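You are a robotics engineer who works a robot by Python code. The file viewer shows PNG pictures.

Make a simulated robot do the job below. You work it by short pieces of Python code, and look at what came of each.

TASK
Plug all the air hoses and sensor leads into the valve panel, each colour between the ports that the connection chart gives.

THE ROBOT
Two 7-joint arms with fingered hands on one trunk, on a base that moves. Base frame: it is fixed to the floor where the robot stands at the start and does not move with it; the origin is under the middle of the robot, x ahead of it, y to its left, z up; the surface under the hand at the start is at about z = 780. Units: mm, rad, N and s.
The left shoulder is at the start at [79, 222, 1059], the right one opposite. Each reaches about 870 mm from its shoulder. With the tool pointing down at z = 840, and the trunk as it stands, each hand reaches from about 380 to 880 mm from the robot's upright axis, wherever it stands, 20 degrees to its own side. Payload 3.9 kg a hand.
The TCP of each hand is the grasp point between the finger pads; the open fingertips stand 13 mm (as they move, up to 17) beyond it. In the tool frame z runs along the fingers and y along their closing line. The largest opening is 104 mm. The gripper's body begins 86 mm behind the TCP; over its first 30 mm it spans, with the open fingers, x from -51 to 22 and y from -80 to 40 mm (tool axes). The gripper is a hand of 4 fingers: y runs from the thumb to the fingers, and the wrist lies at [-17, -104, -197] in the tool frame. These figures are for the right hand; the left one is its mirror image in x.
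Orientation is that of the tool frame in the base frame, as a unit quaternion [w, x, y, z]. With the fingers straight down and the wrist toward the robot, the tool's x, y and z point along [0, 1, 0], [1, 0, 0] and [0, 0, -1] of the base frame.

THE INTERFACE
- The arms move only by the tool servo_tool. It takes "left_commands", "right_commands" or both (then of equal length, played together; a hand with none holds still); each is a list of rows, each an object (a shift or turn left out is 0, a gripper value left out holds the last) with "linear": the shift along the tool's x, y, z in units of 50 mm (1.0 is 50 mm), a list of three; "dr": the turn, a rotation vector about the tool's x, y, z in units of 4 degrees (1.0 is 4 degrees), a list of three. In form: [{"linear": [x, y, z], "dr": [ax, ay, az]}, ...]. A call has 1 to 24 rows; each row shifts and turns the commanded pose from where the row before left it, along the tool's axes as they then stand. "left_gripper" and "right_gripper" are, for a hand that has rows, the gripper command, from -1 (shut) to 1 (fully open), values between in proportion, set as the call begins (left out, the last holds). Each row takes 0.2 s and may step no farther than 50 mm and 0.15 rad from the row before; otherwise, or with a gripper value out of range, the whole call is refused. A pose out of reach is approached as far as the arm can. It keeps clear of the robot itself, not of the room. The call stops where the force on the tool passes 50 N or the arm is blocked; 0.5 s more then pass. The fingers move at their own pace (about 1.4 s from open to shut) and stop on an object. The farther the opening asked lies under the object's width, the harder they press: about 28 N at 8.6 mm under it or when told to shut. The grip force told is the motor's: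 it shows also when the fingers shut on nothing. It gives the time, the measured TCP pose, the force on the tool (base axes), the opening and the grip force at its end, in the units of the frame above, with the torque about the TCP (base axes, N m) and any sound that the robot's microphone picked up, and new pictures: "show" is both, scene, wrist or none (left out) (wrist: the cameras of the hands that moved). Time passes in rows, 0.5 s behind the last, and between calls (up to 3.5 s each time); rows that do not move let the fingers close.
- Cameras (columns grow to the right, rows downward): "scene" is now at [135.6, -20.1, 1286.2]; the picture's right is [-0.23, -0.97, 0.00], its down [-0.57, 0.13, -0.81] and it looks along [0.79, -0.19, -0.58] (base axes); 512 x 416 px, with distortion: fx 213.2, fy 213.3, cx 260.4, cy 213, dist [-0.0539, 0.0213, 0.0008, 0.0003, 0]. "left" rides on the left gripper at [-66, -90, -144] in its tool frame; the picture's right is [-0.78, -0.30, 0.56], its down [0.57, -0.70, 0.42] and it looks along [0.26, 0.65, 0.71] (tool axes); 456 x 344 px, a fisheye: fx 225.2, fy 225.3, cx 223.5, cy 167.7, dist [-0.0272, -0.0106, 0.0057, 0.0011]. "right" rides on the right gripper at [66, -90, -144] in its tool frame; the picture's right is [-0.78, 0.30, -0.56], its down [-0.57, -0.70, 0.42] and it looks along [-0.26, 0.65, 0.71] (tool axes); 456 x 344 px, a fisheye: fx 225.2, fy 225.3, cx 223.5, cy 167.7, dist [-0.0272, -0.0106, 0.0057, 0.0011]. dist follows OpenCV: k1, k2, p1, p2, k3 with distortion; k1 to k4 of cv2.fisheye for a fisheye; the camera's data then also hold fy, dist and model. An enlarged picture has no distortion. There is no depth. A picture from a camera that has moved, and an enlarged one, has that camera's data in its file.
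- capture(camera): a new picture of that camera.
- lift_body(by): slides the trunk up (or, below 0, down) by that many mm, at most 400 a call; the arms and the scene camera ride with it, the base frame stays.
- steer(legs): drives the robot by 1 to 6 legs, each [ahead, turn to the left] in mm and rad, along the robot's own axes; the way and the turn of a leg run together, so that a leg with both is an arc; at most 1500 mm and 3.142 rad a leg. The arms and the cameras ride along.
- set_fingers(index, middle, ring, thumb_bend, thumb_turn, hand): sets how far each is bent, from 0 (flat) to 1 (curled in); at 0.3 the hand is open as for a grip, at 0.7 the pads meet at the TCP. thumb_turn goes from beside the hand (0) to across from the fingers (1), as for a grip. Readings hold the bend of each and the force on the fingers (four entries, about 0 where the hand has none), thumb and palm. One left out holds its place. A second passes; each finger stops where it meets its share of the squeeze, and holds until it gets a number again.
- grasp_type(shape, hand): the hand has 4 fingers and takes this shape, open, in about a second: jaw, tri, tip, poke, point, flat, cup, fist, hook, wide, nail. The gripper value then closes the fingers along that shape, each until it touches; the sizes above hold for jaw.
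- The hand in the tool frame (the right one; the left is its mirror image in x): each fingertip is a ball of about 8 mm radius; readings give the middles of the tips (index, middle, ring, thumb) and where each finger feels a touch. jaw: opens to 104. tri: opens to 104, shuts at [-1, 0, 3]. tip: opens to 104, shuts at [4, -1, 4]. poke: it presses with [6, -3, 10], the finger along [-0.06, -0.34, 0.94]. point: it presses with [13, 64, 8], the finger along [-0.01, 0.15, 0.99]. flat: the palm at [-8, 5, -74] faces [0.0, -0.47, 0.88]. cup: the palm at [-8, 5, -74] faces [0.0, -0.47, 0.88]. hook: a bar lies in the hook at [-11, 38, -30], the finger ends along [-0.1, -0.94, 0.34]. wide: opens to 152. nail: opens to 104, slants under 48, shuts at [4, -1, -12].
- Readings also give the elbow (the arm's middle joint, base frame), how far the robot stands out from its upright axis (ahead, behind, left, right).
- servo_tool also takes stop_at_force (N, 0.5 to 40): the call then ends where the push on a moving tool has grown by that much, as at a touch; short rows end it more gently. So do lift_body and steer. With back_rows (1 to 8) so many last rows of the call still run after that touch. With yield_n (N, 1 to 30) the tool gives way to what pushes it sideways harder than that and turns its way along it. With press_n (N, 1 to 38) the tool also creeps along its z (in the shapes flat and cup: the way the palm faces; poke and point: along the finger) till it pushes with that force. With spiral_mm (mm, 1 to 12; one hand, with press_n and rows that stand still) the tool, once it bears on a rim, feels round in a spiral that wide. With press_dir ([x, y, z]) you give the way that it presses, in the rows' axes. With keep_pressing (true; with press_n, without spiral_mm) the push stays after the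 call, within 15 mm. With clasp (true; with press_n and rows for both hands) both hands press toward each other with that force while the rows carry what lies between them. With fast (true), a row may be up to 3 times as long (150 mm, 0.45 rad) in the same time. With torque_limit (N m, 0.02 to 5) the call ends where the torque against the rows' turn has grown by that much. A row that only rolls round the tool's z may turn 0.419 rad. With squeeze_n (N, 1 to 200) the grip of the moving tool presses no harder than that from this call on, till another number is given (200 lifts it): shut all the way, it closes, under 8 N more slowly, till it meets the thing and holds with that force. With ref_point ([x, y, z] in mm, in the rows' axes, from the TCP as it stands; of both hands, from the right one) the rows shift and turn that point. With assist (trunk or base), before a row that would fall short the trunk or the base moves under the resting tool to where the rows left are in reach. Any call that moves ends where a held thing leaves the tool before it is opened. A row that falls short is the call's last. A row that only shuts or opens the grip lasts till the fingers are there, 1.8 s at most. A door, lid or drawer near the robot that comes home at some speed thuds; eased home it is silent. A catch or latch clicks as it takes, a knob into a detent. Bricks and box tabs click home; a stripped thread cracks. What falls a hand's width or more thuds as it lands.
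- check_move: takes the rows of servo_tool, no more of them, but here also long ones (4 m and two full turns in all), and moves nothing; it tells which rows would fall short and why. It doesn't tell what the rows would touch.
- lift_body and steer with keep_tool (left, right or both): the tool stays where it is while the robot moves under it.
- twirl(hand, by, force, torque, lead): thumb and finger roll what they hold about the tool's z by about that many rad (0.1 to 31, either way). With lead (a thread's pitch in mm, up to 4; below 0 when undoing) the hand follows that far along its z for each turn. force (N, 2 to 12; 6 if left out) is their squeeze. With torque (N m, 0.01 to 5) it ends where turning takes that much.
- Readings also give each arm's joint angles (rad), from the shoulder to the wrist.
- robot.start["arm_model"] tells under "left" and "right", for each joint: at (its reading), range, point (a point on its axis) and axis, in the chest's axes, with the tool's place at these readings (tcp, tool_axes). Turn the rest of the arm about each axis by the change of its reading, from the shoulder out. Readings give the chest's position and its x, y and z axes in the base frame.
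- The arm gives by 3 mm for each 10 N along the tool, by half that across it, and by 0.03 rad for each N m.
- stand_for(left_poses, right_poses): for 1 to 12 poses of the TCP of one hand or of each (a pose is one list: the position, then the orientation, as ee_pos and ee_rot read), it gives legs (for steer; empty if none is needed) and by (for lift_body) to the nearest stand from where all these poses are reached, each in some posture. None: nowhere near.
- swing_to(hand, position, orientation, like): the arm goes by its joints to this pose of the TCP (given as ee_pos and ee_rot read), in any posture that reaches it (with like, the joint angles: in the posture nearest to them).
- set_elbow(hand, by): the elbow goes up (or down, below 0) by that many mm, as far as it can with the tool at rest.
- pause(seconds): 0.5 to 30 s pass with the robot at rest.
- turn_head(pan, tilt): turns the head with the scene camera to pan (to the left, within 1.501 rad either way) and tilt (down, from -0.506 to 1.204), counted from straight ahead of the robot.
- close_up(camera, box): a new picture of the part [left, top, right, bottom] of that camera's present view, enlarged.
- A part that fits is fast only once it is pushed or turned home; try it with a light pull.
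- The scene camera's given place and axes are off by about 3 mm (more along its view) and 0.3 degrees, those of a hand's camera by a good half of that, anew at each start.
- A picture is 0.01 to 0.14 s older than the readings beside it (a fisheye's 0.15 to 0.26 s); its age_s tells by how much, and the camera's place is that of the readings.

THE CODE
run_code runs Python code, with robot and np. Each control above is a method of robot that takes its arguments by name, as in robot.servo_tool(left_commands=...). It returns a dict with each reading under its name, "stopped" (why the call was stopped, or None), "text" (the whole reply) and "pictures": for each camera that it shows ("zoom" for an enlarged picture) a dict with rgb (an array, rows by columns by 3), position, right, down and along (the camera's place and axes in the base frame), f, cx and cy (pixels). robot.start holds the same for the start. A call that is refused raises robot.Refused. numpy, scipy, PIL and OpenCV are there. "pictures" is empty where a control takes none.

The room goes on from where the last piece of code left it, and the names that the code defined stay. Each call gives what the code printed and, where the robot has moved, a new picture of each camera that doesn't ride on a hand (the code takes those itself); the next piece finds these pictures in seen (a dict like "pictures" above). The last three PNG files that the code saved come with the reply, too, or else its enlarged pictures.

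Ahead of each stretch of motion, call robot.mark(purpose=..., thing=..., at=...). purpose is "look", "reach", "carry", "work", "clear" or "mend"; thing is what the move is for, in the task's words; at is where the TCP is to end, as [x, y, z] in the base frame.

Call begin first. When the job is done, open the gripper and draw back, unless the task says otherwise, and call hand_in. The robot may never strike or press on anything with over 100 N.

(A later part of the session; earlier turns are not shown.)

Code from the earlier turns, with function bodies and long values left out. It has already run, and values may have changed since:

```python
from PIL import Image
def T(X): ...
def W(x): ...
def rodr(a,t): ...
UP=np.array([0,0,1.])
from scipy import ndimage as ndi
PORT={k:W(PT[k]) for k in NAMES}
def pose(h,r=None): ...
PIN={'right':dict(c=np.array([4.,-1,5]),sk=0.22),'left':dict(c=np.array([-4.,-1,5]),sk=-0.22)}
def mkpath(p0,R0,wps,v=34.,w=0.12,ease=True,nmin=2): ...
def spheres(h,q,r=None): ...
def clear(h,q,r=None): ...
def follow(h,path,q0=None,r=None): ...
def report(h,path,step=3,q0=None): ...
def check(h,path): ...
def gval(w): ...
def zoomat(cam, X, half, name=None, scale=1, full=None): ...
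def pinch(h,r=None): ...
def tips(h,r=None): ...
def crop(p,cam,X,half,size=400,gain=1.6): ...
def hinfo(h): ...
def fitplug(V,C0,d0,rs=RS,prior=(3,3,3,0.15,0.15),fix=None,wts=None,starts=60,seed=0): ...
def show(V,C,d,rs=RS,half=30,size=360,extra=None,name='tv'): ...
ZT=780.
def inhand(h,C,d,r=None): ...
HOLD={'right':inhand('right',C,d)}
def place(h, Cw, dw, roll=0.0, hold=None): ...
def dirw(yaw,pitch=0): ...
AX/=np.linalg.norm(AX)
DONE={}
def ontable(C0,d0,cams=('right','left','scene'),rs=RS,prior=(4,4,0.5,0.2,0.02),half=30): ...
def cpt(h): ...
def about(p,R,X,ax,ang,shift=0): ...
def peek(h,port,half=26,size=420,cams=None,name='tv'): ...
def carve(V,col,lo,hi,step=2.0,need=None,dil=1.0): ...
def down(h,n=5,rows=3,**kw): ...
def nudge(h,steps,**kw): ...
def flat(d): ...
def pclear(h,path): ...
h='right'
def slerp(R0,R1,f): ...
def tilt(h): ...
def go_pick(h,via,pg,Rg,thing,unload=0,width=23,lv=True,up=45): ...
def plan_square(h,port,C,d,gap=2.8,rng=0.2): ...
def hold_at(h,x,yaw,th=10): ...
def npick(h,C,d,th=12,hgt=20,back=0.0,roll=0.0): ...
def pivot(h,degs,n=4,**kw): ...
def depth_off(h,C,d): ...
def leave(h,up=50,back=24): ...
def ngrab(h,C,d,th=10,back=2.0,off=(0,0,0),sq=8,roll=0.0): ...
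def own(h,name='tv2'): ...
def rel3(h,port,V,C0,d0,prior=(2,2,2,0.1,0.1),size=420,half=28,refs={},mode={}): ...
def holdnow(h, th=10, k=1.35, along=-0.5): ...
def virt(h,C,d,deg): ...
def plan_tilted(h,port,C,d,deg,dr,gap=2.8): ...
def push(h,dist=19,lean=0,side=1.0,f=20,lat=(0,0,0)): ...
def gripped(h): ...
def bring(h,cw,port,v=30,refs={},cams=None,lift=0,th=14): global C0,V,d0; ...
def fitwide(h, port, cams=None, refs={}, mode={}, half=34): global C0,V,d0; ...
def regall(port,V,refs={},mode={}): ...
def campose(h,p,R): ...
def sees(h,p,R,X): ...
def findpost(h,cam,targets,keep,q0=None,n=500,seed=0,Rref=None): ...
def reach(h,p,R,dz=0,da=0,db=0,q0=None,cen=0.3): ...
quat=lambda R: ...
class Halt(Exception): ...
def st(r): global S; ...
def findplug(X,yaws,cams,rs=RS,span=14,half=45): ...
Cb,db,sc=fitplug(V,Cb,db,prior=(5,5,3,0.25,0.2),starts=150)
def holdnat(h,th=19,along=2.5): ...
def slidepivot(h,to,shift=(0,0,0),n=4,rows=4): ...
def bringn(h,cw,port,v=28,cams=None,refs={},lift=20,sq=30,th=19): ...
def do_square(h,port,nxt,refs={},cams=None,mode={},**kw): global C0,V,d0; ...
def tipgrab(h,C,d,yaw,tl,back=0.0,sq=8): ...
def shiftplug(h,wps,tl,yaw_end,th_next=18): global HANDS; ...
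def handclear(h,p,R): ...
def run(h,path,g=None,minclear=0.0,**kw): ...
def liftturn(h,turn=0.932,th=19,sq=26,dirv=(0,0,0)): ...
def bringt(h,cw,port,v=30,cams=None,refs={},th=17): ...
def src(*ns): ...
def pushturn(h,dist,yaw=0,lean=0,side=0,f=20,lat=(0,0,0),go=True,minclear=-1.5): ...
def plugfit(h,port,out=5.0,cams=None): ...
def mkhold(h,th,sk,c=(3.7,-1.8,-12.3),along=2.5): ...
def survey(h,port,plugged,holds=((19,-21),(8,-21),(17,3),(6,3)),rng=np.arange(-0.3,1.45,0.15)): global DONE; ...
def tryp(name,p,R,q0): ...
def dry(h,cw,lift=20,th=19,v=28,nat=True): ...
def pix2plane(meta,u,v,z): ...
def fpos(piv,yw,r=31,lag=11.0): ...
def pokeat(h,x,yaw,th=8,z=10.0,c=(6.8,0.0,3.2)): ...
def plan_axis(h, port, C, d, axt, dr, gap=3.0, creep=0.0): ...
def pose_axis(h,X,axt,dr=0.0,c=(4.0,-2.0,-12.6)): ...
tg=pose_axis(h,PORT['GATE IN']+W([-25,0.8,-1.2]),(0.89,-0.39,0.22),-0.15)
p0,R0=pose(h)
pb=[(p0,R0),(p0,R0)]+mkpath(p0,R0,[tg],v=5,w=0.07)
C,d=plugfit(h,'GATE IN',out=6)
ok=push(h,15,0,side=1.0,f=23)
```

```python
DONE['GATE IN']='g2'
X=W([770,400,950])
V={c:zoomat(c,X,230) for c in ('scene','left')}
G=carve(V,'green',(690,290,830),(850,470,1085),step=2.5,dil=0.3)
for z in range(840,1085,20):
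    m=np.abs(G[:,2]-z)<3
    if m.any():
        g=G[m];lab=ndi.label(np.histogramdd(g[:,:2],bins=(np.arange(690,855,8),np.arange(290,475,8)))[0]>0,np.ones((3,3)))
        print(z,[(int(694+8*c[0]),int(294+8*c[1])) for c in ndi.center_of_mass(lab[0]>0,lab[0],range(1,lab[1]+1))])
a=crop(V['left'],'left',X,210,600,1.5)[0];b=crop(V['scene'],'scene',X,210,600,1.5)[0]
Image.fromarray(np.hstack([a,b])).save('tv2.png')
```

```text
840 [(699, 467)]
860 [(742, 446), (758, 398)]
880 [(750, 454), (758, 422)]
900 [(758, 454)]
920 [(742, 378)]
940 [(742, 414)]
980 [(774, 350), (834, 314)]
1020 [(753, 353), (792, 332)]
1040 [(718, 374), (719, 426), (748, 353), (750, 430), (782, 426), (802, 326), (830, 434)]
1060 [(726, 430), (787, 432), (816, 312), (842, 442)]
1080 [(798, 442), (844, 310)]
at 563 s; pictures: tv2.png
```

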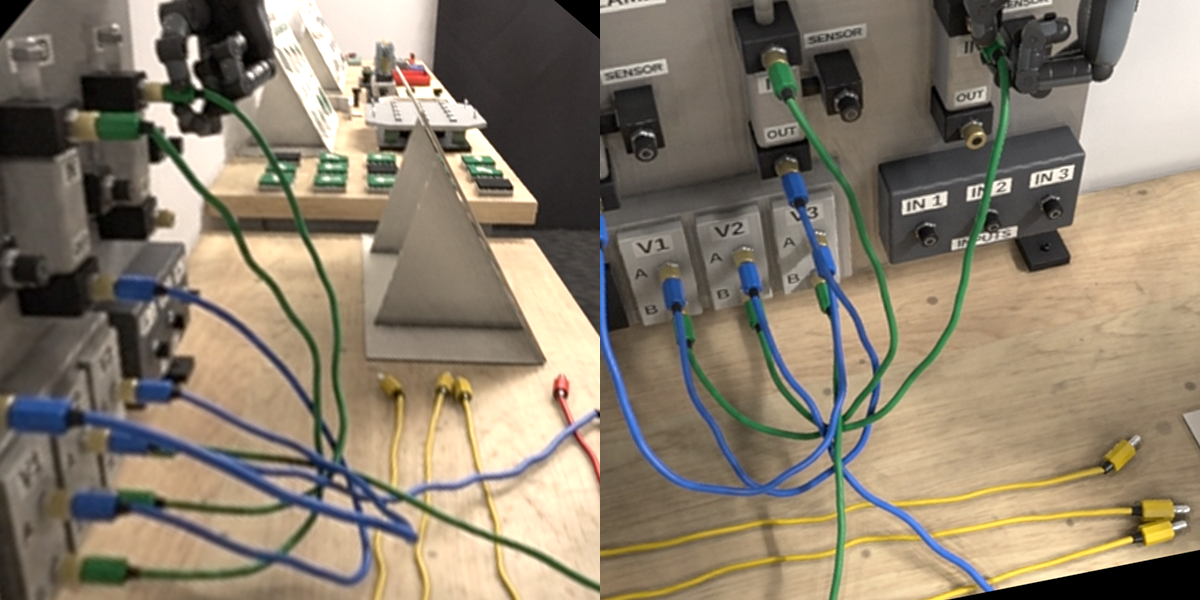

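```python
ma=crop(V['left'],'left',X,210,600,1.5)[1];mb=crop(V['scene'],'scene',X,210,600,1.5)[1]
def ray(meta,u,v):
    X,ex,ey,half,size,pos=meta;P=X+ex*(u/(size-1)*2-1)*half+ey*(v/(size-1)*2-1)*half;dd=P-pos;return pos,dd/np.linalg.norm(dd)
def tri2(r1,r2):
    A=np.stack([r1[1],-r2[1]],1);t=np.linalg.lstsq(A,r2[0]-r1[0],rcond=None)[0];a=r1[0]+t[0]*r1[1];b=r2[0]+t[1]*r2[1];return (a+b)/2,np.linalg.norm(a-b)
def tripoly(ma,pa_,mb,pb_):
    pb_=np.array(pb_,float);s=np.linspace(0,len(pb_)-1,200);q=np.stack([np.interp(s,np.arange(len(pb_)),pb_[:,k]) for k in (0,1)],1);out=[]
    for u,v in pa_:
        c=[tri2(ray(ma,u,v),ray(mb,*x)) for x in q];i=int(np.argmin([x[1] for x in c]));out.append(T(c[i][0]));print(T(c[i][0]).round(),round(c[i][1],1),end='; ')
    print();return np.array(out)
HG2=tripoly(ma,[(205,95),(245,125),(285,180),(312,245),(333,305),(336,380),(340,440)],mb,[(405,70),(403,130),(385,200),(370,260),(350,330),(315,385),(280,415),(245,425)])
HG1=tripoly(ma,[(155,135),(190,175),(230,220),(262,272),(305,335),(318,400)],mb,[(190,98),(215,140),(248,185),(262,230),(282,290),(287,335),(270,390),(245,420)])
def polyd(Pl,x):
    a,b=Pl[:-1],Pl[1:];t=np.clip(((x-a)*(b-a)).sum(1)/((b-a)**2).sum(1),0,1);return np.linalg.norm(a+t[:,None]*(b-a)-x,axis=1).min()
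def scanport(h,port,holds,rng,hoses,q0=np.array([0.6,0.7,-0.7,1.5,0.9,-1.5,2.6])):
    H0=HOLD[h];sk0=PIN[h]['sk']
    for th,sk in holds:
        mkhold(h,th,sk)
        for ro in rng:
            p,R=place(h,PORT[port]-AX*13,AX,ro);c=handclear(h,p,R)
            if c[0]<2: continue
            qq,e,lim=reach(h,p,R,q0=q0,cen=0.02);sp,pts=spheres(h,qq);hd=[min(polyd(H,T(s[0]))-s[1]-3 for s in sp) for H in hoses]
            print(port,th,sk,'roll %.2f'%ro,c,'chart',clear(h,qq)['chart'],'hose',np.round(hd).tolist(),'e%.0f'%e,'lim %.2f'%lim.min(),T(pts[3]).round())
    HOLD[h]=H0;PIN[h]['sk']=sk0
for port in ('IN 1','IN 2','IN 3'): scanport(h,port,((24,-21),(17,3)),np.arange(0.15,1.5,0.15),(HG2,HG1))
```

```text
[ 848.  304. 1073.] 5.3; [ 818.  314. 1055.] 0.2; [ 786.  335. 1019.] 0.6; [764. 353. 974.] 0.2; [747. 370. 933.] 0.8; [743. 395. 883.] 0.5; [739. 434. 858.] 0.1; 
[ 850.  447. 1072.] 0.4; [ 834.  436. 1046.] 0.2; [ 813.  420. 1013.] 0.1; [794. 414. 976.] 0.1; [765. 411. 928.] 0.3; [755. 425. 884.] 0.6; 
IN 1 24 -21 roll 0.30 (11.7, 'box306/11') chart (124, 'fore') hose [-1.0, 4.0] e0 lim 0.24 [ 488.  251. 1117.]
IN 1 24 -21 roll 1.20 (12.5, 'box285/8') chart (28, 'fore') hose [11.0, 89.0] e0 lim 0.72 [ 463.  201. 1113.]
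IN 1 24 -21 roll 1.35 (12.5, 'box285/8') chart (12, 'fore') hose [35.0, 90.0] e0 lim 0.75 [ 469.  207. 1115.]
IN 1 24 -21 roll 1.50 (8.6, 'box285/11') chart (2, 'fore') hose [63.0, 91.0] e0 lim 0.67 [ 484.  221. 1125.]
IN 1 17 3 roll 0.45 (5.1, 'IN 2/1') chart (103, 'fore') hose [-20.0, 24.0] e0 lim 0.58 [ 472.  213. 1116.]
IN 1 17 3 roll 1.35 (10.1, 'IN 2/2') chart (9, 'fore') hose [35.0, 99.0] e0 lim 0.93 [ 447.  189. 1104.]
IN 1 17 3 roll 1.50 (12.3, 'IN 1/0') chart (-6, 'fore') hose [59.0, 98.0] e0 lim 0.89 [ 455.  200. 1105.]
IN 2 24 -21 roll 0.75 (6.8, 'box258/11') chart (47, 'fore') hose [-4.0, 100.0] e0 lim 0.50 [ 462.  189. 1119.]
IN 2 24 -21 roll 0.90 (12.7, 'box285/8') chart (30, 'fore') hose [15.0, 125.0] e0 lim 0.60 [ 460.  184. 1120.]
IN 2 24 -21 roll 1.05 (12.7, 'box285/8') chart (15, 'fore') hose [37.0, 131.0] e0 lim 0.71 [ 461.  184. 1122.]
IN 2 24 -21 roll 1.20 (12.7, 'box285/8') chart (2, 'fore') hose [62.0, 132.0] e0 lim 0.73 [ 467.  188. 1125.]
IN 2 24 -21 roll 1.35 (12.7, 'box285/8') chart (-6, 'fore') hose [88.0, 133.0] e0 lim 0.69 [ 480.  200. 1133.]
IN 2 24 -21 roll 1.50 (12.7, 'box285/8') chart (-4, 'fore') hose [108.0, 130.0] e6 lim 0.42 [ 503.  218. 1152.]
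IN 2 17 3 roll 0.15 (12.0, 'IN 3/0') chart (97, 'fore') hose [-15.0, 15.0] e0 lim 0.55 [ 478.  212. 1123.]
IN 2 17 3 roll 0.90 (4.3, 'box258/11') chart (25, 'fore') hose [22.0, 122.0] e0 lim 0.87 [ 443.  166. 1118.]
IN 2 17 3 roll 1.05 (8.5, 'IN 3/2') chart (11, 'fore') hose [40.0, 134.0] e0 lim 0.90 [ 442.  166. 1117.]
IN 2 17 3 roll 1.20 (8.5, 'IN 3/2') chart (-4, 'fore') hose [62.0, 140.0] e0 lim 0.91 [ 445.  169. 1116.]
IN 2 17 3 roll 1.35 (10.2, 'IN 3/2') chart (-19, 'fore') hose [86.0, 143.0] e0 lim 0.88 [ 452.  178. 1117.]
IN 2 17 3 roll 1.50 (12.3, 'IN 2/0') chart (-30, 'fore') hose [112.0, 143.0] e0 lim 0.71 [ 468.  194. 1122.]
IN 3 24 -21 roll 0.45 (12.5, 'box258/11') chart (45, 'fore') hose [-8.0, 93.0] e0 lim 0.45 [ 464.  185. 1124.]
IN 3 24 -21 roll 0.60 (12.9, 'box285/8') chart (31, 'fore') hose [13.0, 121.0] e0 lim 0.53 [ 461.  177. 1127.]
IN 3 24 -21 roll 0.75 (12.9, 'box285/8') chart (19, 'fore') hose [37.0, 149.0] e0 lim 0.62 [ 459.  172. 1129.]
IN 3 24 -21 roll 0.90 (12.9, 'box285/8') chart (10, 'fore') hose [61.0, 177.0] e0 lim 0.71 [ 461.  170. 1132.]
IN 3 24 -21 roll 1.05 (12.9, 'box285/8') chart (5, 'fore') hose [87.0, 180.0] e0 lim 0.71 [ 467.  174. 1137.]
IN 3 24 -21 roll 1.20 (12.9, 'box285/8') chart (5, 'fore') hose [114.0, 181.0] e0 lim 0.68 [ 481.  185. 1145.]
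IN 3 24 -21 roll 1.35 (12.9, 'box285/8') chart (8, 'fore') hose [140.0, 178.0] e7 lim 0.44 [ 501.  199. 1163.]
IN 3 24 -21 roll 1.50 (13.0, 'box285/8') chart (-4, 'fore') hose [132.0, 167.0] e27 lim 0.40 [ 498.  199. 1159.]
IN 3 17 3 roll 0.60 (8.9, 'box258/11') chart (24, 'fore') hose [24.0, 122.0] e0 lim 0.80 [ 446.  157. 1128.]
IN 3 17 3 roll 0.75 (12.3, 'IN 3/0') chart (13, 'fore') hose [43.0, 147.0] e0 lim 0.85 [ 442.  153. 1128.]
IN 3 17 3 roll 0.90 (12.3, 'IN 3/0') chart (2, 'fore') hose [65.0, 172.0] e0 lim 0.88 [ 441.  152. 1128.]
IN 3 17 3 roll 1.05 (12.3, 'IN 3/0') chart (-4, 'fore') hose [89.0, 183.0] e0 lim 0.89 [ 444.  155. 1128.]
IN 3 17 3 roll 1.20 (12.3, 'IN 3/0') chart (-8, 'fore') hose [113.0, 187.0] e0 lim 0.86 [ 452.  163. 1130.]
IN 3 17 3 roll 1.35 (12.3, 'IN 3/0') chart (-14, 'fore') hose [140.0, 191.0] e0 lim 0.69 [ 469.  178. 1136.]
IN 3 17 3 roll 1.50 (12.3, 'IN 3/0') chart (-3, 'fore') hose [151.0, 185.0] e8 lim 0.22 [ 513.  212. 1172.]
at 563 s; pictures: none, as the robot has not moved
```

```python
X=PORT['IN 2']-AX*25
Image.fromarray(crop(zoomat('left',X,90),'left',X,75,700,1.7)[0]).save('tv2.png')
CY,dY=findplug(W([699,241,ZT+7.5]),[-50],('scene',),rs=3.0,span=5)
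for yw,th in ((-33,3),(-36,0),(-39,0),(-42,-3)):
    p,R=npick(h,CY,dirw(yw),th=th,hgt=0,back=4.5);pb=mkpath(*pose(h),leave(h,45)+[(W([735,235,930]),slerp(pose(h)[1],R,0.55)),(p,R)]);print(yw,th,check(h,pb)[:130])
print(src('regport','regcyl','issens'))
```

```text
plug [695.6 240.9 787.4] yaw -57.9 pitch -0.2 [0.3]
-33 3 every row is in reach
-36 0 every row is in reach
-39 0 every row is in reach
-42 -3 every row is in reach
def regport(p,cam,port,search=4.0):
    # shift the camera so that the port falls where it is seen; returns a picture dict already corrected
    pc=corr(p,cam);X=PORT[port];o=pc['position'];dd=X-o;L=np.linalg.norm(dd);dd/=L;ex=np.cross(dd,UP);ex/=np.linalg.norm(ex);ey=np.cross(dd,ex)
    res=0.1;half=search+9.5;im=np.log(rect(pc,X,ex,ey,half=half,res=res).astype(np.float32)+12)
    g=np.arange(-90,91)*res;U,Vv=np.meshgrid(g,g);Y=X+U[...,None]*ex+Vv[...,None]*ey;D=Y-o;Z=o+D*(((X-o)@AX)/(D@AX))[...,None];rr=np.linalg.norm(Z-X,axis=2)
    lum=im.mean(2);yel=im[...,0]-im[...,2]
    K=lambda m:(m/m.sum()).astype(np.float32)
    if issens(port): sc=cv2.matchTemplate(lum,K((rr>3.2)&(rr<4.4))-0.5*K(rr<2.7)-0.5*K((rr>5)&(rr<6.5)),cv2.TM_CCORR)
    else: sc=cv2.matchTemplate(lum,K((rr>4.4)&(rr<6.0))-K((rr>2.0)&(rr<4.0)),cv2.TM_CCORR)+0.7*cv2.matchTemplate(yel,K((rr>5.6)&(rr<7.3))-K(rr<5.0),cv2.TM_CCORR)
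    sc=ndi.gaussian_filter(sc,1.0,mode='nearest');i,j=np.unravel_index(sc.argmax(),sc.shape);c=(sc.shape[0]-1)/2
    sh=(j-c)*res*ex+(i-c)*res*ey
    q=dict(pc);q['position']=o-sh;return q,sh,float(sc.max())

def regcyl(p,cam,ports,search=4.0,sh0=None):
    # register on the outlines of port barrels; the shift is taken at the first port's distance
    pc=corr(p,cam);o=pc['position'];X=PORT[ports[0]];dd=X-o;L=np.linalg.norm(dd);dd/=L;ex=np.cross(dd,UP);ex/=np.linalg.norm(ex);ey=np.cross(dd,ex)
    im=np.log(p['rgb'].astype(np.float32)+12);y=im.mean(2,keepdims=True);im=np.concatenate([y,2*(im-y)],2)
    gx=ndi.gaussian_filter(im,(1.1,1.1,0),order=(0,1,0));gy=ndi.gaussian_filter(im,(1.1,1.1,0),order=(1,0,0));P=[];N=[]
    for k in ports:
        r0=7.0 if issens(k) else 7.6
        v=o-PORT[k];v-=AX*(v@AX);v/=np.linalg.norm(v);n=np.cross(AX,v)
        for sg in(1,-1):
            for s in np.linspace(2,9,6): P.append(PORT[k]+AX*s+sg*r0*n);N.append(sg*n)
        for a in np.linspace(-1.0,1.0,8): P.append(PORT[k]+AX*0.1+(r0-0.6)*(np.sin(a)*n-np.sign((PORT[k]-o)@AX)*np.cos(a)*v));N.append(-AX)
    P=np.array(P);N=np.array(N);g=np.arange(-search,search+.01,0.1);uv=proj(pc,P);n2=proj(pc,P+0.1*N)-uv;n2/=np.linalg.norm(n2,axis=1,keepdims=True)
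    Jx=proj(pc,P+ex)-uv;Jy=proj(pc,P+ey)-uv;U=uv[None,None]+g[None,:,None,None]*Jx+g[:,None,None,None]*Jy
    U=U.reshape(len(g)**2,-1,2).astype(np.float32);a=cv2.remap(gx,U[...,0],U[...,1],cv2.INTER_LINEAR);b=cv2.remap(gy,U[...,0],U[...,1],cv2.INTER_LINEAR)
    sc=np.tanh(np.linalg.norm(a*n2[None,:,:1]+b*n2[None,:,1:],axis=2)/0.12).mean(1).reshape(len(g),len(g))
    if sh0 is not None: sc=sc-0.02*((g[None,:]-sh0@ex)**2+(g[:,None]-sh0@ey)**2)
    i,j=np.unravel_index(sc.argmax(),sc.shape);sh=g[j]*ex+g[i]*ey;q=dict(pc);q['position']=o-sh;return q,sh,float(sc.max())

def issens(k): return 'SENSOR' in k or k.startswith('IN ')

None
at 563 s; pictures: scene, tv2.png, tv.png
```

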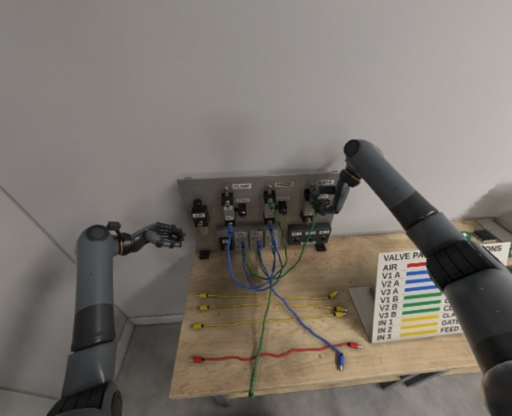

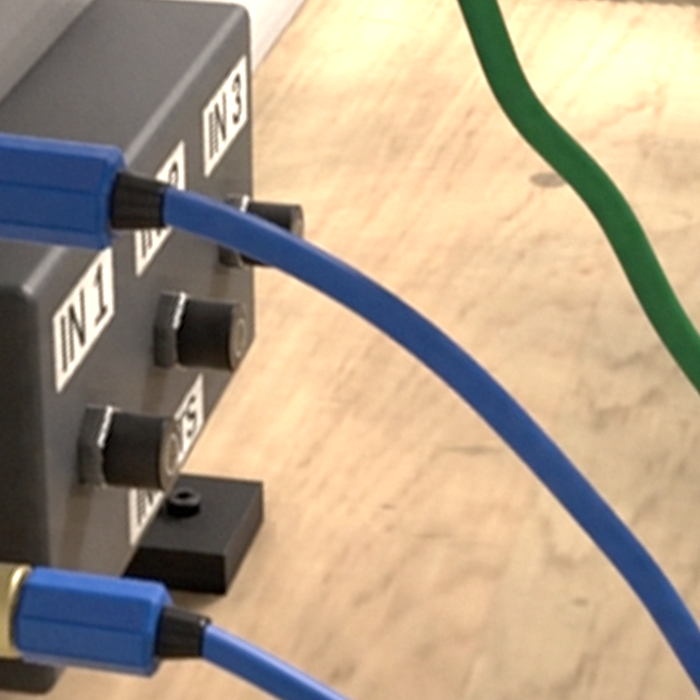

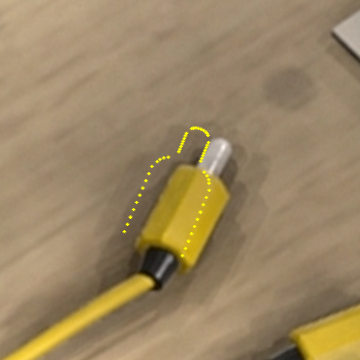

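```python
CY=W([697,237,ZT+7.5])
pg,Rg=npick(h,CY,dirw(-39),th=1,hgt=24,back=4.5)
p0,R0=pose(h);via=[(W([730,215,985]),slerp(R0,Rg,0.5)),(W([695,225,865]),slerp(R0,Rg,0.93))]
pa=mkpath(p0,R0,leave(h,45)+via+[(pg,Rg)]);f=report(h,pa,step=3);print(check(h,pa)[:200],pclear(h,pa))
def hosecl(h,f,hoses): return [int(min(polyd(H,T(s[0]))-s[1]-3 for H in hoses for s in spheres(h,q)[0])) for q,e in f]
print(hosecl(h,f,(HG2,)))
```

```text
0 [ 851.  318. 1073.] [ 0.88  0.79 -0.46  1.28  1.56 -1.7   2.47] e0.0 {'chart': (144, 'hand'), 'table': 265, 'panel': -51, 'elb': array([ 486.,  145., 1198.])}
3 [ 796.  264. 1078.] [ 0.7   0.96 -0.37  1.52  1.62 -1.75  2.52] e0.0 {'chart': (83, 'hand'), 'table': 272, 'panel': 3, 'elb': array([ 436.,   97., 1196.])}
6 [ 749.  223. 1020.] [ 0.63  1.05 -0.49  1.67  1.48 -1.81  2.75] e0.0 {'chart': (21, 'hand'), 'table': 224, 'panel': 39, 'elb': array([ 412.,   80., 1199.])}
9 [718. 216. 956.] [ 0.66  0.99 -0.7   1.69  1.3  -1.91  3.  ] e0.0 {'chart': (-1, 'hand'), 'table': 172, 'panel': 53, 'elb': array([ 424.,   95., 1185.])}
12 [698. 222. 886.] [ 0.61  0.69 -0.74  1.48  0.95 -2.01  3.  ] e75.0 {'chart': (52, 'hand'), 'table': 99, 'panel': 44, 'elb': array([ 440.,  156., 1123.])}
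15 [691. 239. 810.] [ 0.58  0.38 -0.66  1.1   0.57 -2.01  3.  ] e41.1 {'chart': (92, 'hand'), 'table': 29, 'panel': 47, 'elb': array([ 444.,  235., 1080.])}
16 [690. 243. 799.] [ 0.58  0.34 -0.65  1.04  0.53 -2.01  3.  ] e27.0 {'chart': (95, 'hand'), 'table': 21, 'panel': 48, 'elb': array([ 445.,  246., 1077.])}
min chart (-1, 'hand') table 21 panel -51 maxerr 77.5
right hand would fall short: row 14, 16 (row 14: joint 3, 7 at its end (1 is at the shoulder); short by 9.0 mm and 0.035 rad; another posture of the arm reaches the last pose; with assist the robot lo ((7.5, 'GATE IN/0'), 0)
[4, 21, 47, 58, 69, 78, 87, 96, 97, 97, 78, 50, 19, -2, -20, -27, -29]
at 563 s; pictures: scene
```

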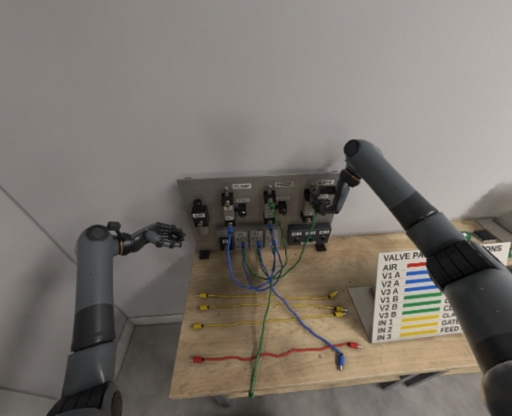

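```python
for yw,th in ((-30,5),(-34,2),(-36,0)):
  for k1,k2 in ((0.35,0.75),(0.5,0.85)):
    pg,Rg=npick(h,CY,dirw(yw),th=th,hgt=24,back=4.5)
    via=[(W([780,250,975]),slerp(R0,Rg,k1)),(W([730,238,865]),slerp(R0,Rg,k2))]
    pa=mkpath(p0,R0,leave(h,45)+via+[(pg,Rg)]);f=follow(h,pa);print(yw,th,k1,min(clear(h,q)['chart'] for q,e in f),round(max(e for q,e in f)),check(h,pa)[:100],pclear(h,pa[2:]),hosecl(h,f,(HG2,))[-5:])
```

```text
-30 5 0.35 (42, 'hand') 5 every row is in reach ((39.3, 'GATE IN/8'), 1) [22, 3, -14, -24, -28]
-30 5 0.5 (53, 'hand') 5 every row is in reach ((31.7, 'GATE SENSOR/11'), 9) [6, -10, -23, -27, -28]
-34 2 0.35 (43, 'hand') 15 right hand would fall short: row 14 (row 14: joint 6, 7 at its end (1 is at the shoulder); short by  ((39.2, 'GATE IN/8'), 1) [18, -1, -19, -28, -32]
-34 2 0.5 (55, 'hand') 16 right hand would fall short: row 15 (row 15: joint 3, 7 at its end (1 is at the shoulder); short by  ((29.0, 'GATE SENSOR/11'), 9) [2, -17, -29, -32, -32]
-36 0 0.35 (44, 'hand') 19 right hand would fall short: row 14 (row 14: joint 6, 7 at its end (1 is at the shoulder); short by  ((39.2, 'GATE IN/8'), 1) [17, -3, -19, -26, -28]
-36 0 0.5 (56, 'hand') 19 right hand would fall short: row 16 (row 16: joint 3, 7 at its end (1 is at the shoulder); short by  ((28.6, 'GATE SENSOR/11'), 9) [0, -19, -28, -29, -28]
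at 563 s; pictures: scene
```

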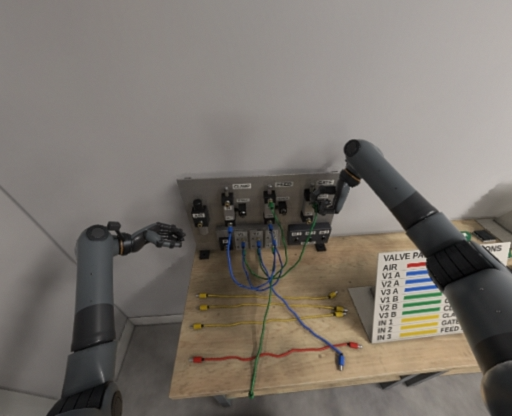

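```python
pg,Rg=npick(h,CY,dirw(-30),th=5,hgt=24,back=4.5)
via=[(W([780,250,975]),slerp(R0,Rg,0.4)),(W([730,238,865]),slerp(R0,Rg,0.78))]
go_pick(h,via,pg,Rg,'yellow lead, right plug',unload=4,width=30)
C,d=findplug(CY,[-55],('right',),rs=3.0,span=8);print(S[h+'_joint angles'])
peek(h,'GATE IN',cams=('left',),name='tv2')
for yw,th in ((-33,3),(-36,0),(-39,0),(-42,-3)):
    p,R=npick(h,C,dirw(yw),th=th,hgt=0,back=4.5);print(yw,th,check(h,mkpath(*pose(h),[(p,R)],v=10,w=0.06))[:130])
```

```text
moved [-0.4 -0.1  0. ] cpt [ 865.5  304.2 1074.9] []
t 563.4 w 7.1 gf 27.1 ff [25.5, 0.0, 0.1, 0.1, 21.6, 0.0] F [-7.6  0.4 -4.7] tips [8.2, 10.1, -12.1] [-3.0, -10.7, -15.7] touch [[6.8, 6.5, -12.8], None, None, [-1.8, -5.6, -14.7]]
t 568.9 right at [695.4 241.7 799.9] err [5.  0.5 1. ] rot 0.006 F [0.6 0.1 0.2] w 30.6 gf 0.1
t 568.9 w 30.6 gf 0.1 ff [0.0, 0.1, 0.1, 0.1, 0.1, 0.0] F [0.6 0.1 0.2] tips [9.2, 21.8, -12.7] [1.0, -24.2, -13.3] touch None
plug [693.3 238.1 787.4] yaw -62.5 pitch 0.6 [0.6]
[0.548, 0.426, -0.789, 1.197, 0.532, -2.007, 3.007]
-33 3 every row is in reach
-36 0 every row is in reach
-39 0 every row is in reach
-42 -3 every row is in reach
at 569 s; pictures: scene, tv.png, tv2.png
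```

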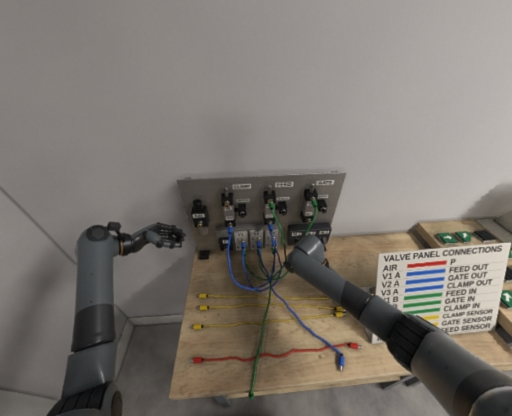

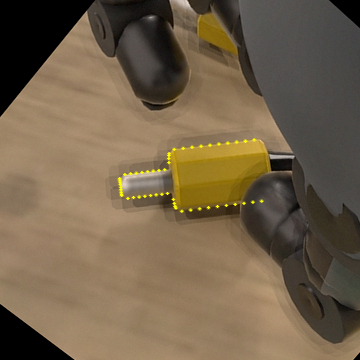

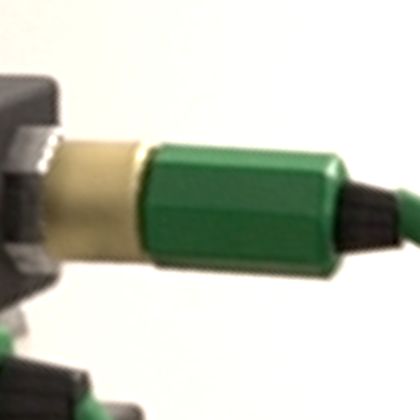

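```python
robot.mark(purpose='reach',thing='yellow lead, right plug',at=C.tolist())
def ngrab2(h,P,yaw,th,sq=11,n=3):
    p1,R1=npick(h,P,dirw(yaw),th=th,hgt=1.0)
    run(h,mkpath(*pose(h),[(p1,R1)],v=10,w=0.06))
    down(h,n=n,rows=2)
    if S[h+'_force'][2]<1.5: down(h,n=n,rows=3)
    down(h,n=n,rows=3,**{h+'_gripper':-1},squeeze_n=sq)
ngrab2(h,C-3.5*flat(d),-42,-3);print(gripped(h),S[h+'_joint angles']);own(h)
holdnat(h,-3);p,R=pose(h);C,d=ontable(p+R@HOLD[h][0],dirw(-48),cams=('right',),rs=3.0);print(inhand(h,C,d))
```

```text
t 570.5 right at [686.  244.5 777.2] err [-2.1 -0.4  0.7] rot 0.008 F [-0.6  0.2  0.9] w 30.6 gf 0.1
t 571.2 w 30.9 gf 0.0 ff [0.0, 0.0, 0.0, 0.1, 3.2, 0.0] F [ 0.3 -0.5  2.8] tips [9.2, 21.8, -12.7] [1.2, -24.7, -13.2] touch [None, None, None, [5.4, -26.5, -4.9]]
 [672.8 226.2 791.5] [709.1 256.2 789. ] [None, None, None, array([712.1, 253.5, 780.5])] [712.4 250.2 775.6]
t 573.3 w 8.1 gf 10.5 ff [9.7, 0.0, 0.1, 0.1, 11.3, 0.0] F [-0.7 -0.2  4.6] tips [8.1, 9.1, -11.8] [-1.0, -16.2, -14.2] touch [[7.3, 3.8, -12.0], None, None, [1.3, -10.4, -12.3]]
 [682.5 232.7 788.5] [700.2 253.2 789.4] [array([686.8, 236. , 788.3]), None, None, array([696.1, 248.3, 787.8])] [697.7 242.6 778.2]
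tips apart 27.0 z [788.5 789.4]
True [0.637, 0.312, -0.681, 0.885, 0.63, -1.997, 3.016]
plug [696.8 240.5 788.2] yaw -48.0 pitch 0.0 [0.7] ['right']
(array([  8.4,  -7.1, -12.7]), array([ 1. , -0.2, -0.1]))
at 573 s; pictures: scene, tv2.png, tv.png
```

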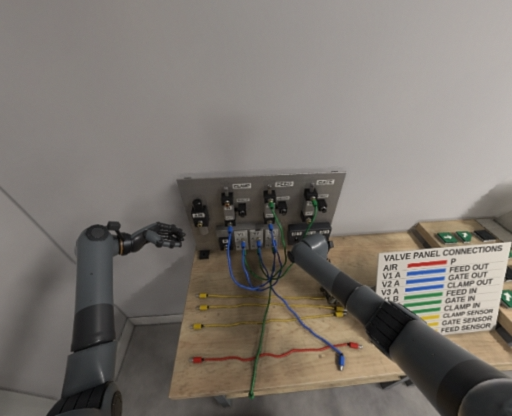

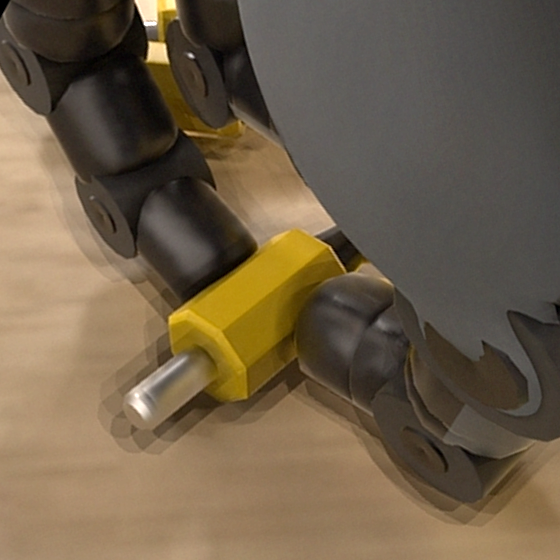

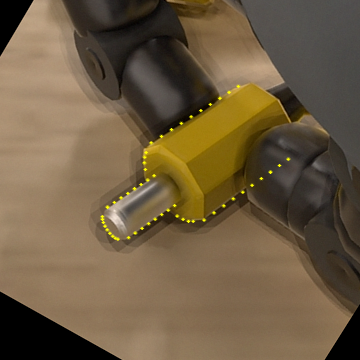

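```python
def slideturn(h,to,dyaw,shift,n=6,rows=7,sq=None):
    p0,R0=pose(h);Xp=pinch(h);ft=tips(h);ax=W(ft[0]-ft[3])*(1 if h=='right' else -1);ax[2]=0;ax/=np.linalg.norm(ax)
    th0=np.degrees(np.arcsin((R0@np.array([0,0,1.]))@np.cross(UP,ax)));a=np.radians(to-th0);sh=W(np.array(shift,float));pa=[]
    for i in range(rows+1):
        u=min(1,(i+1)/rows);uy=min(1,(i+1)/(rows-1));q=about(p0,R0,Xp,ax,a*u**1.4);pa.append(about(*q,Xp,UP,np.radians(dyaw)*uy,sh*uy))
    print('th0',th0,check(h,pa)[:90],min(clear(h,q)['chart'] for q,e in follow(h,pa)))
    kw={} if sq is None else {h+'_gripper':-1,'squeeze_n':sq}
    run(h,pa,press_n=n,press_dir=(pa[len(pa)//2][1].T@-UP).tolist(),**kw);hinfo(h);print(tips(h)[0],tips(h)[3],cpt(h),'tilt %.1f'%tilt(h))
robot.mark(purpose='carry',thing='yellow lead plug to IN 1',at=(PORT['IN 1']-AX*42).tolist())
slideturn(h,27,40,(48,8,0),n=6,rows=7,sq=8)
holdnat(h,24,along=5);p,R=pose(h);Cw=p+R@HOLD[h][0];V={c:zoomat(c,Cw,36) for c in ('right','left')}
C,d,sc=fitplug(V,Cw,R@HOLD[h][1],3.0,(3,3,2,0.15,0.15));show(V,C,d,3.0,half=30);print(T(C),T(d),inhand(h,C,d),sc)
```

```text
th0 -3.85088814524734 every row is in reach (100, 'hand')
Traceback (most recent call last):
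  File "code303", line 10, in <module>
    slideturn(h,27,40,(48,8,0),n=6,rows=7,sq=8)
    ~~~~~~~~~^^^^^^^^^^^^^^^^^^^^^^^^^^^^^^^^^^
  File "code303", line 8, in slideturn
    run(h,pa,press_n=n,press_dir=(pa[len(pa)//2][1].T@-UP).tolist(),**kw);hinfo(h);print(tips(h)[0],tips(h)[3],cpt(h),'tilt %.1f'%tilt(h))
    ~~~^^^^^^^^^^^^^^^^^^^^^^^^^^^^^^^^^^^^^^^^^^^^^^^^^^^^^^^^^^^^^^^^^^
  File "code220", line 15, in run
    return _run(h,path,g=g,**kw)
  File "code17", line 65, in run
    r=st(robot.servo_tool(**a,**kw))
         ~~~~~~~~~~~~~~~~^^^^^^^^^^
Refused: row 6 steps farther than a row can; nothing moved
at 573 s; pictures: scene
```

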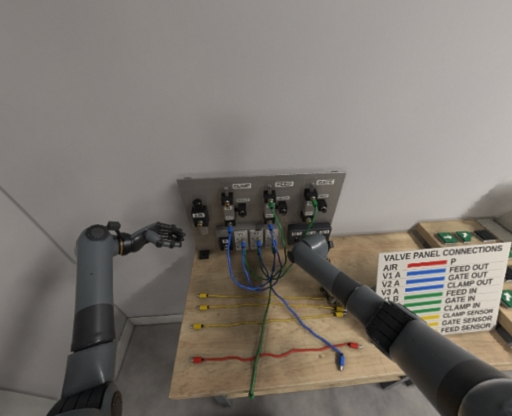

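```python
slideturn(h,27,40,(48,8,0),n=6,rows=9,sq=8)
holdnat(h,24,along=5);p,R=pose(h);Cw=p+R@HOLD[h][0];V={c:zoomat(c,Cw,36) for c in ('right','left')}
C,d,sc=fitplug(V,Cw,R@HOLD[h][1],3.0,(3,3,2,0.15,0.15));show(V,C,d,3.0,half=30);print(T(C),T(d),inhand(h,C,d),sc)
```

```text
th0 -3.85088814524734 every row is in reach (99, 'fore')
t 575.8 right at [739.9 249.5 775.5] err [-1.2  1.5  0.1] rot 0.008 F [-1.1  0.2  4. ] w 6.4 gf 7.5
t 575.8 w 6.4 gf 7.5 ff [7.3, 0.0, 0.0, 0.0, 10.4, 0.1] F [-1.1  0.2  4. ] tips [7.6, 7.4, -11.9] [0.9, -14.0, -14.0] touch [[6.7, 5.5, -11.8], None, None, [0.1, -9.0, -11.9]]
[738.4 240.6 788.6] [739.1 263.1 789.9] [739.3 265.  774.5] tilt 26.9
[745.3 251.6 788.4] [ 1.  -0.1  0.3] (array([ 9.4, -5.3, -9.2]), array([ 0.9, -0.3,  0.2])) [0.6 0.3]
at 576 s; pictures: scene, tv.png
```

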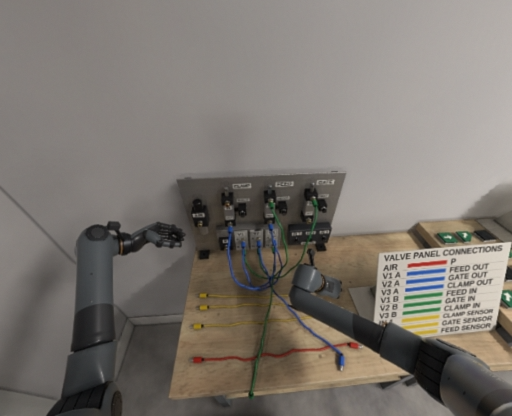

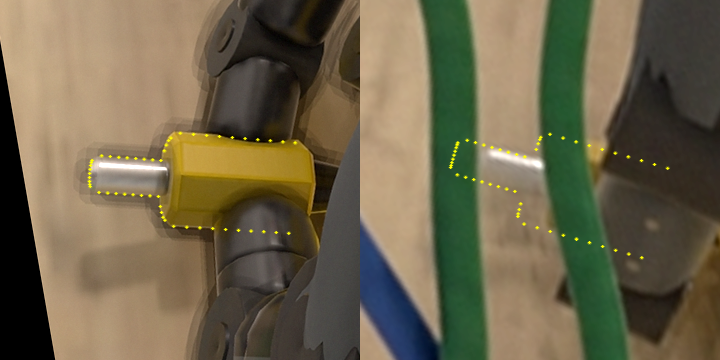

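```python
down(h,n=5,rows=3,right_gripper=-1,squeeze_n=2)
own(h,'tv2')
down(h,n=4,rows=3,right_gripper=-1,squeeze_n=11)
p,R=pose(h);Cw=p+R@HOLD[h][0];V={c:zoomat(c,Cw,36) for c in ('right',)}
C,d,sc=fitplug(V,Cw,R@HOLD[h][1],3.0,(3,3,1,0.15,0.15));show(V,C,d,3.0,half=30);print(T(C),np.round(T(d),3).tolist(),inhand(h,C,d),sc,gripped(h))
```

```text
t 576.9 w 7.3 gf 2.2 ff [3.7, 0.0, 0.1, 0.0, 7.5, 0.0] F [-2.7 -0.8  4.4] tips [7.6, 7.4, -11.9] [0.7, -14.7, -14.0] touch [[5.7, 4.7, -11.8], None, None, [-0.5, -10.3, -9.9]]
 [738.3 240.  788.5] [739.2 263.2 789.8] [array([737.7, 243.2, 787.9]), None, None, array([738.5, 259.3, 785.2])] [736.4 259.2 775. ]
t 578.0 w 5.6 gf 11.3 ff [9.9, 0.1, 0.0, 0.0, 13.4, 0.0] F [-0.1  0.7  4.3] tips [9.2, 5.3, -12.4] [-0.3, -13.9, -14.4] touch [[7.2, 3.9, -11.4], None, None, [0.4, -8.9, -12.0]]
 [740.8 241.9 789.9] [738.6 263.3 789.7] [array([740.1, 243.9, 788.3]), None, None, array([738.5, 258.3, 787.3])] [739.5 265.7 772.7]
tips apart 21.5 z [789.9 789.7]
[745.9 252.1 787.9] [0.984, -0.086, 0.158] (array([ 9. , -5.7, -8.9]), array([ 0.9, -0.3,  0.3])) [0.6] False
at 578 s; pictures: scene, tv2.png, tv.png
```

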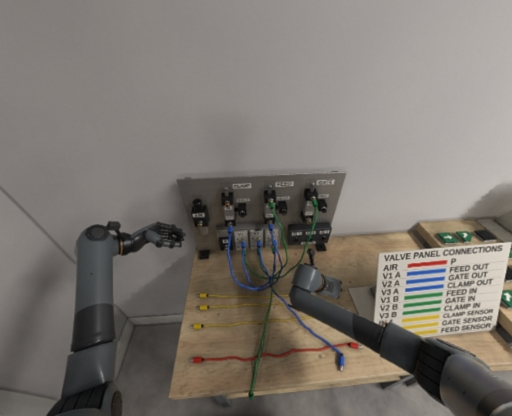

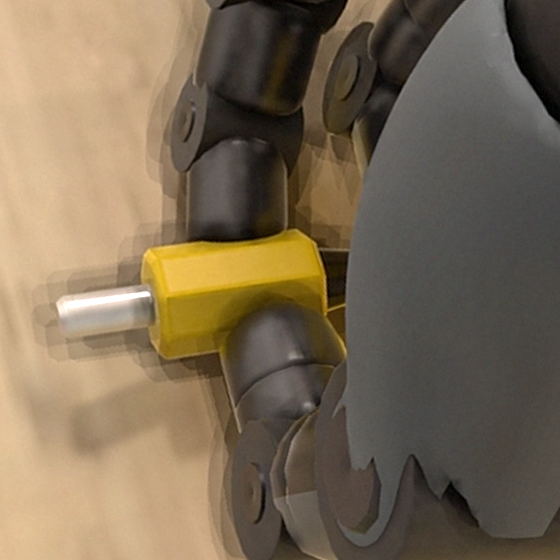

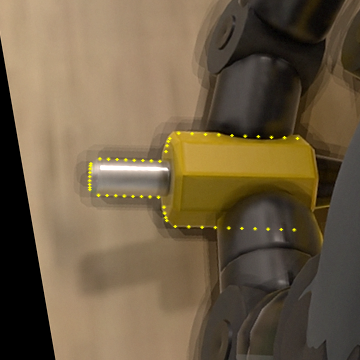

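```python
def scan2(h,port,ths,sk,rng,along=5.5,q0=np.array([0.6,0.7,-0.7,1.5,0.9,-1.5,2.6])):
    H0=HOLD[h];sk0=PIN[h]['sk']
    for th in ths:
        mkhold(h,th,sk,along=along);o=[]
        for ro in rng:
            p,R=place(h,PORT[port]-AX*13,AX,ro);c=handclear(h,p,R)
            if c[0]<-1: continue
            qq,e,lim=reach(h,p,R,q0=q0,cen=0.02);o.append('%.2f:%d/%d%s'%(ro,c[0],clear(h,qq)['chart'][0],'!' if e>1 else ''))
        print(port,th,sk,' '.join(o))
    HOLD[h]=H0;PIN[h]['sk']=sk0
for port in ('IN 1','IN 2','IN 3'):
    scan2(h,port,(10,14,18,22),-19,np.arange(-0.1,1.5,0.1))
    scan2(h,port,(6,12),3,np.arange(-0.1,1.5,0.1))
```

```text
IN 1 10 -19 
IN 1 14 -19 0.30:3/127 0.40:0/115 1.20:3/38 1.30:3/32 1.40:3/38
IN 1 18 -19 0.30:13/123 1.20:14/32 1.30:14/23 1.40:14/17
IN 1 22 -19 0.30:14/121 1.10:0/38 1.20:14/27 1.30:14/16 1.40:14/6
IN 1 6 3 0.50:3/97 1.40:5/15
IN 1 12 3 0.40:0/104 0.50:5/96 1.30:2/12 1.40:9/2
IN 2 10 -19 
IN 2 14 -19 -0.10:3/141 0.00:3/127 0.80:3/49 0.90:3/41 1.00:3/34 1.10:3/28 1.20:4/25 1.30:4/32! 1.40:4/20!
IN 2 18 -19 -0.10:3/133 0.00:10/121 0.80:9/45 0.90:14/35 1.00:14/25 1.10:14/17 1.20:14/11 1.30:14/9 1.40:14/19!
IN 2 22 -19 -0.10:3/129 0.00:10/118 0.80:11/40 0.90:14/30 1.00:14/19 1.10:14/10 1.20:14/1 1.30:14/-6 1.40:14/-8
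IN 2 6 3 0.10:4/104 0.20:9/95 1.00:1/22 1.10:1/15 1.20:1/9 1.30:2/7 1.40:5/16!
IN 2 12 3 0.10:5/100 0.20:8/92 1.00:6/15 1.10:6/5 1.20:6/-4 1.30:7/-12 1.40:9/-17
IN 3 10 -19 
IN 3 14 -19 0.50:3/49 0.60:3/43 0.70:3/37 0.80:4/32 0.90:4/29 1.00:4/28 1.10:4/33 1.20:4/29! 1.30:4/26! 1.40:4/16!
IN 3 18 -19 0.50:14/45 0.60:14/36 0.70:14/28 0.80:14/22 0.90:14/18 1.00:14/15 1.10:14/15 1.20:14/22 1.30:14/19! 1.40:14/11!
IN 3 22 -19 0.40:0/50 0.50:14/40 0.60:14/31 0.70:14/22 0.80:14/15 0.90:14/10 1.00:14/6 1.10:14/4 1.20:14/4 1.30:14/9 1.40:14/6!
IN 3 6 3 0.60:0/33 0.70:13/26 0.80:13/20 0.90:13/16 1.00:13/13 1.10:13/14 1.20:13/20 1.30:13/32! 1.40:13/24!
IN 3 12 3 0.60:3/25 0.70:13/18 0.80:13/12 0.90:13/6 1.00:13/2 1.10:13/-1 1.20:13/-3 1.30:13/-3 1.40:13/10!
at 578 s; pictures: none, as the robot has not moved
```

```python
robot.mark(purpose='mend',thing='yellow plug: deeper grip',at=C.tolist())
yw=np.degrees(np.arctan2(T(d)[1],T(d)[0]));p0,R0=pose(h)
p1,R1=npick(h,C,dirw(yw),th=18,hgt=1.0,back=4.5)
run(h,[(p0,R0)]+mkpath(p0,R0,[(p1,R1)],v=10,w=0.07),g=gval(21))
down(h,n=4,rows=2)
down(h,n=4,rows=3,right_gripper=-1,squeeze_n=11);print(gripped(h))
holdnat(h,18,along=4.5);p,R=pose(h);C,d=ontable(p+R@HOLD[h][0],dirw(yw),cams=('right',),rs=3.0);print(inhand(h,C,d));depth_off(h,C,d)
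```

```text
t 581.4 right at [741.1 252.1 776.3] err [-0.  -0.7  0.8] rot 0.005 F [-0.5 -0.8  4.7] w 22.7 gf 0.1
t 582.2 w 22.7 gf 0.0 ff [0.1, 0.0, 0.1, 0.0, 5.5, 0.1] F [-1.2 -1.3  5.9] tips [9.1, 17.8, -11.9] [0.6, -18.5, -12.9] touch [None, None, None, [-5.8, -12.8, -4.9]]
 [738.6 232.9 790. ] [745.2 269.6 789.9] [None, None, None, array([739.7, 266.2, 780.2])] [741.  268.3 780.4]
t 584.5 w 10.8 gf 11.0 ff [9.3, 0.0, 0.1, 0.0, 13.4, 0.0] F [-0.   0.4  4.6] tips [7.6, 10.1, -13.7] [1.3, -15.2, -14.9] touch [[6.1, 5.1, -12.9], None, None, [1.0, -9.8, -11.8]]
 [740.6 241.1 789.4] [744.7 266.8 789.7] [array([741.5, 246.2, 788.4]), None, None, array([743.2, 261.7, 786.5])] [741.3 259.9 773.9]
tips apart 26.1 z [789.4 789.7]
True
plug [743.5 254.7 787.3] yaw 0.5 pitch 0.3 [0.6] ['right']
(array([  4.2,  -3.5, -11.9]), array([ 0.9, -0.4,  0.3]))
plug centre from the pinch: along 0.9, outward 2.3
at 585 s; pictures: scene, tv.png
```

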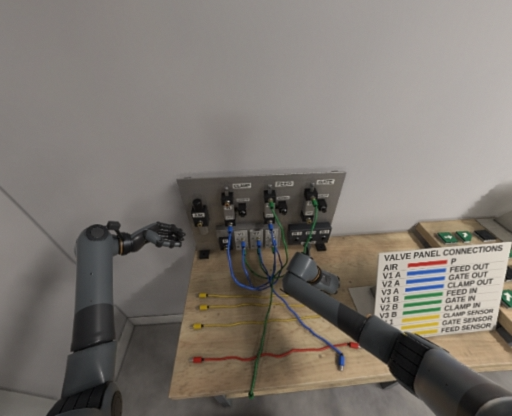

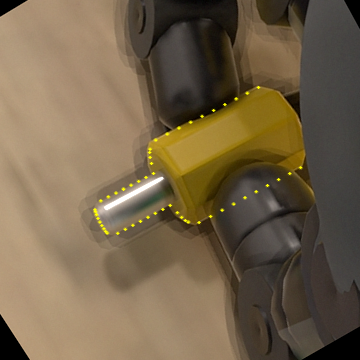

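```python
HOLD[h]=inhand(h,C,d);PIN[h]['sk']=np.radians(22)
cw=[((772,295,845),0,0.55),((815,335,872),0,1.15),((838,341,874),0,1.2)]
p,R=pose(h);pa=mkpath(p,R,[(p+UP*18,R)]+[place(h,W(x),dirw(y),r_) for x,y,r_ in cw],v=24);f=report(h,pa,step=2);print(pclear(h,pa),check(h,pa)[:100],hosecl(h,f,(HG2,)))
```

```text
0 [742. 252. 787.] [ 0.44  0.41 -0.84  1.27  0.11 -1.74  2.78] e0.0 {'chart': (111, 'hand'), 'table': 12, 'panel': 70, 'elb': array([ 407.,  222., 1057.])}
2 [746. 259. 809.] [ 0.43  0.44 -0.77  1.37  0.17 -1.76  2.74] e0.0 {'chart': (105, 'hand'), 'table': 32, 'panel': 66, 'elb': array([ 403.,  213., 1059.])}
4 [756. 278. 821.] [ 0.4   0.45 -0.63  1.45  0.32 -1.71  2.65] e0.0 {'chart': (106, 'hand'), 'table': 39, 'panel': 54, 'elb': array([ 399.,  208., 1059.])}
6 [769. 298. 832.] [ 0.4   0.44 -0.48  1.46  0.51 -1.66  2.55] e0.0 {'chart': (88, 'fore'), 'table': 42, 'panel': 41, 'elb': array([ 400.,  208., 1059.])}
8 [780. 315. 845.] [ 0.41  0.42 -0.36  1.43  0.69 -1.62  2.46] e0.0 {'chart': (67, 'fore'), 'table': 48, 'panel': 30, 'elb': array([ 404.,  210., 1060.])}
10 [794. 332. 857.] [ 0.44  0.39 -0.25  1.35  0.87 -1.59  2.35] e0.0 {'chart': (44, 'fore'), 'table': 53, 'panel': 16, 'elb': array([ 413.,  216., 1064.])}
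12 [814. 346. 865.] [ 0.52  0.36 -0.19  1.19  1.   -1.57  2.25] e0.0 {'chart': (32, 'fore'), 'table': 57, 'panel': -4, 'elb': array([ 435.,  225., 1074.])}
14 [836. 352. 868.] [ 0.62  0.34 -0.18  1.02  1.04 -1.54  2.19] e0.0 {'chart': (33, 'fore'), 'table': 57, 'panel': -26, 'elb': array([ 460.,  235., 1091.])}
min chart (31, 'fore') table 12 panel -26 maxerr 0.0
((21.9, 'box258/11'), 14) every row is in reach [0, 5, 8, 10, 12, 14, 20, 24, 26, 27, 28, 28, 24, 19, 16]
at 585 s; pictures: scene
```

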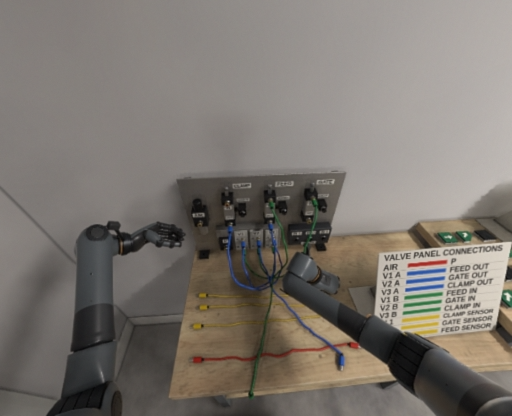

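```python
def runguard(h,pa,k,lim=12,**kw):
    run(h,pa[:k],**kw);f=follow(h,pa[k:]);m=min(clear(h,q)['chart'] for q,e in f);print('now',clear(h,np.array(S[h+'_joint angles'])),'rest',m)
    if m[0]<lim: raise Halt('chart %s'%(m,))
    return run(h,pa[k:])
robot.mark(purpose='carry',thing='yellow lead plug to IN 1',at=pa[-1][0].tolist())
runguard(h,pa,10,squeeze_n=12);hinfo(h);print(clear(h,np.array(S[h+'_joint angles'])))
C,d=fitwide(h,'IN 1')
nxt=plan_square(h,'IN 1',C,d,rng=0.12);print(check(h,[nxt]))
```

```text
t 587.0 right at [786.9 324.7 848.4] err [ 0.2  1.  -2.5] rot 0.007 F [-0.1  0.   0.1] w 10.1 gf 5.3
now {'chart': (55, 'fore'), 'table': 50, 'panel': 21, 'elb': array([ 409.,  216., 1060.])} rest (32, 'fore')
t 588.4 right at [837.2 350.8 867.6] err [ 0.8 -1.6 -0.3] rot 0.006 F [-0.2 -0.8 -0.2] w 10.0 gf 5.2
t 588.4 w 10.0 gf 5.2 ff [4.9, 0.0, 0.1, 0.0, 4.7, 0.0] F [-0.2 -0.8 -0.2] tips [8.2, 10.3, -11.6] [-0.2, -15.9, -13.6] touch [[5.8, 4.8, -12.5], None, None, [2.3, -9.8, -13.2]]
{'chart': (34, 'fore'), 'table': 59, 'panel': -26, 'elb': array([ 460.,  237., 1089.])}
right cyl [ 1.6 -0.5 -0.7] 0.80 ring [1.8 3.  3.3] 0.16 cyl
left cyl [ 0.2 -0.5  1.1] 0.96 ring [-0.4  2.  -4. ] 0.29 cyl
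axis [ 1.    -0.014 -0.004] hold [-1.5 -0.1 -9.8] [ 0.875 -0.394  0.28 ] [0.4 0.6] tip-port [-23.    1.4  -2.3]
plug centre from the pinch: along -5.1, outward 4.3
roll 0.0 (0.5, 'plate/11') cam [911.7 211.1 988.6]
every row is in reach
at 588 s; pictures: scene, tv.png
```

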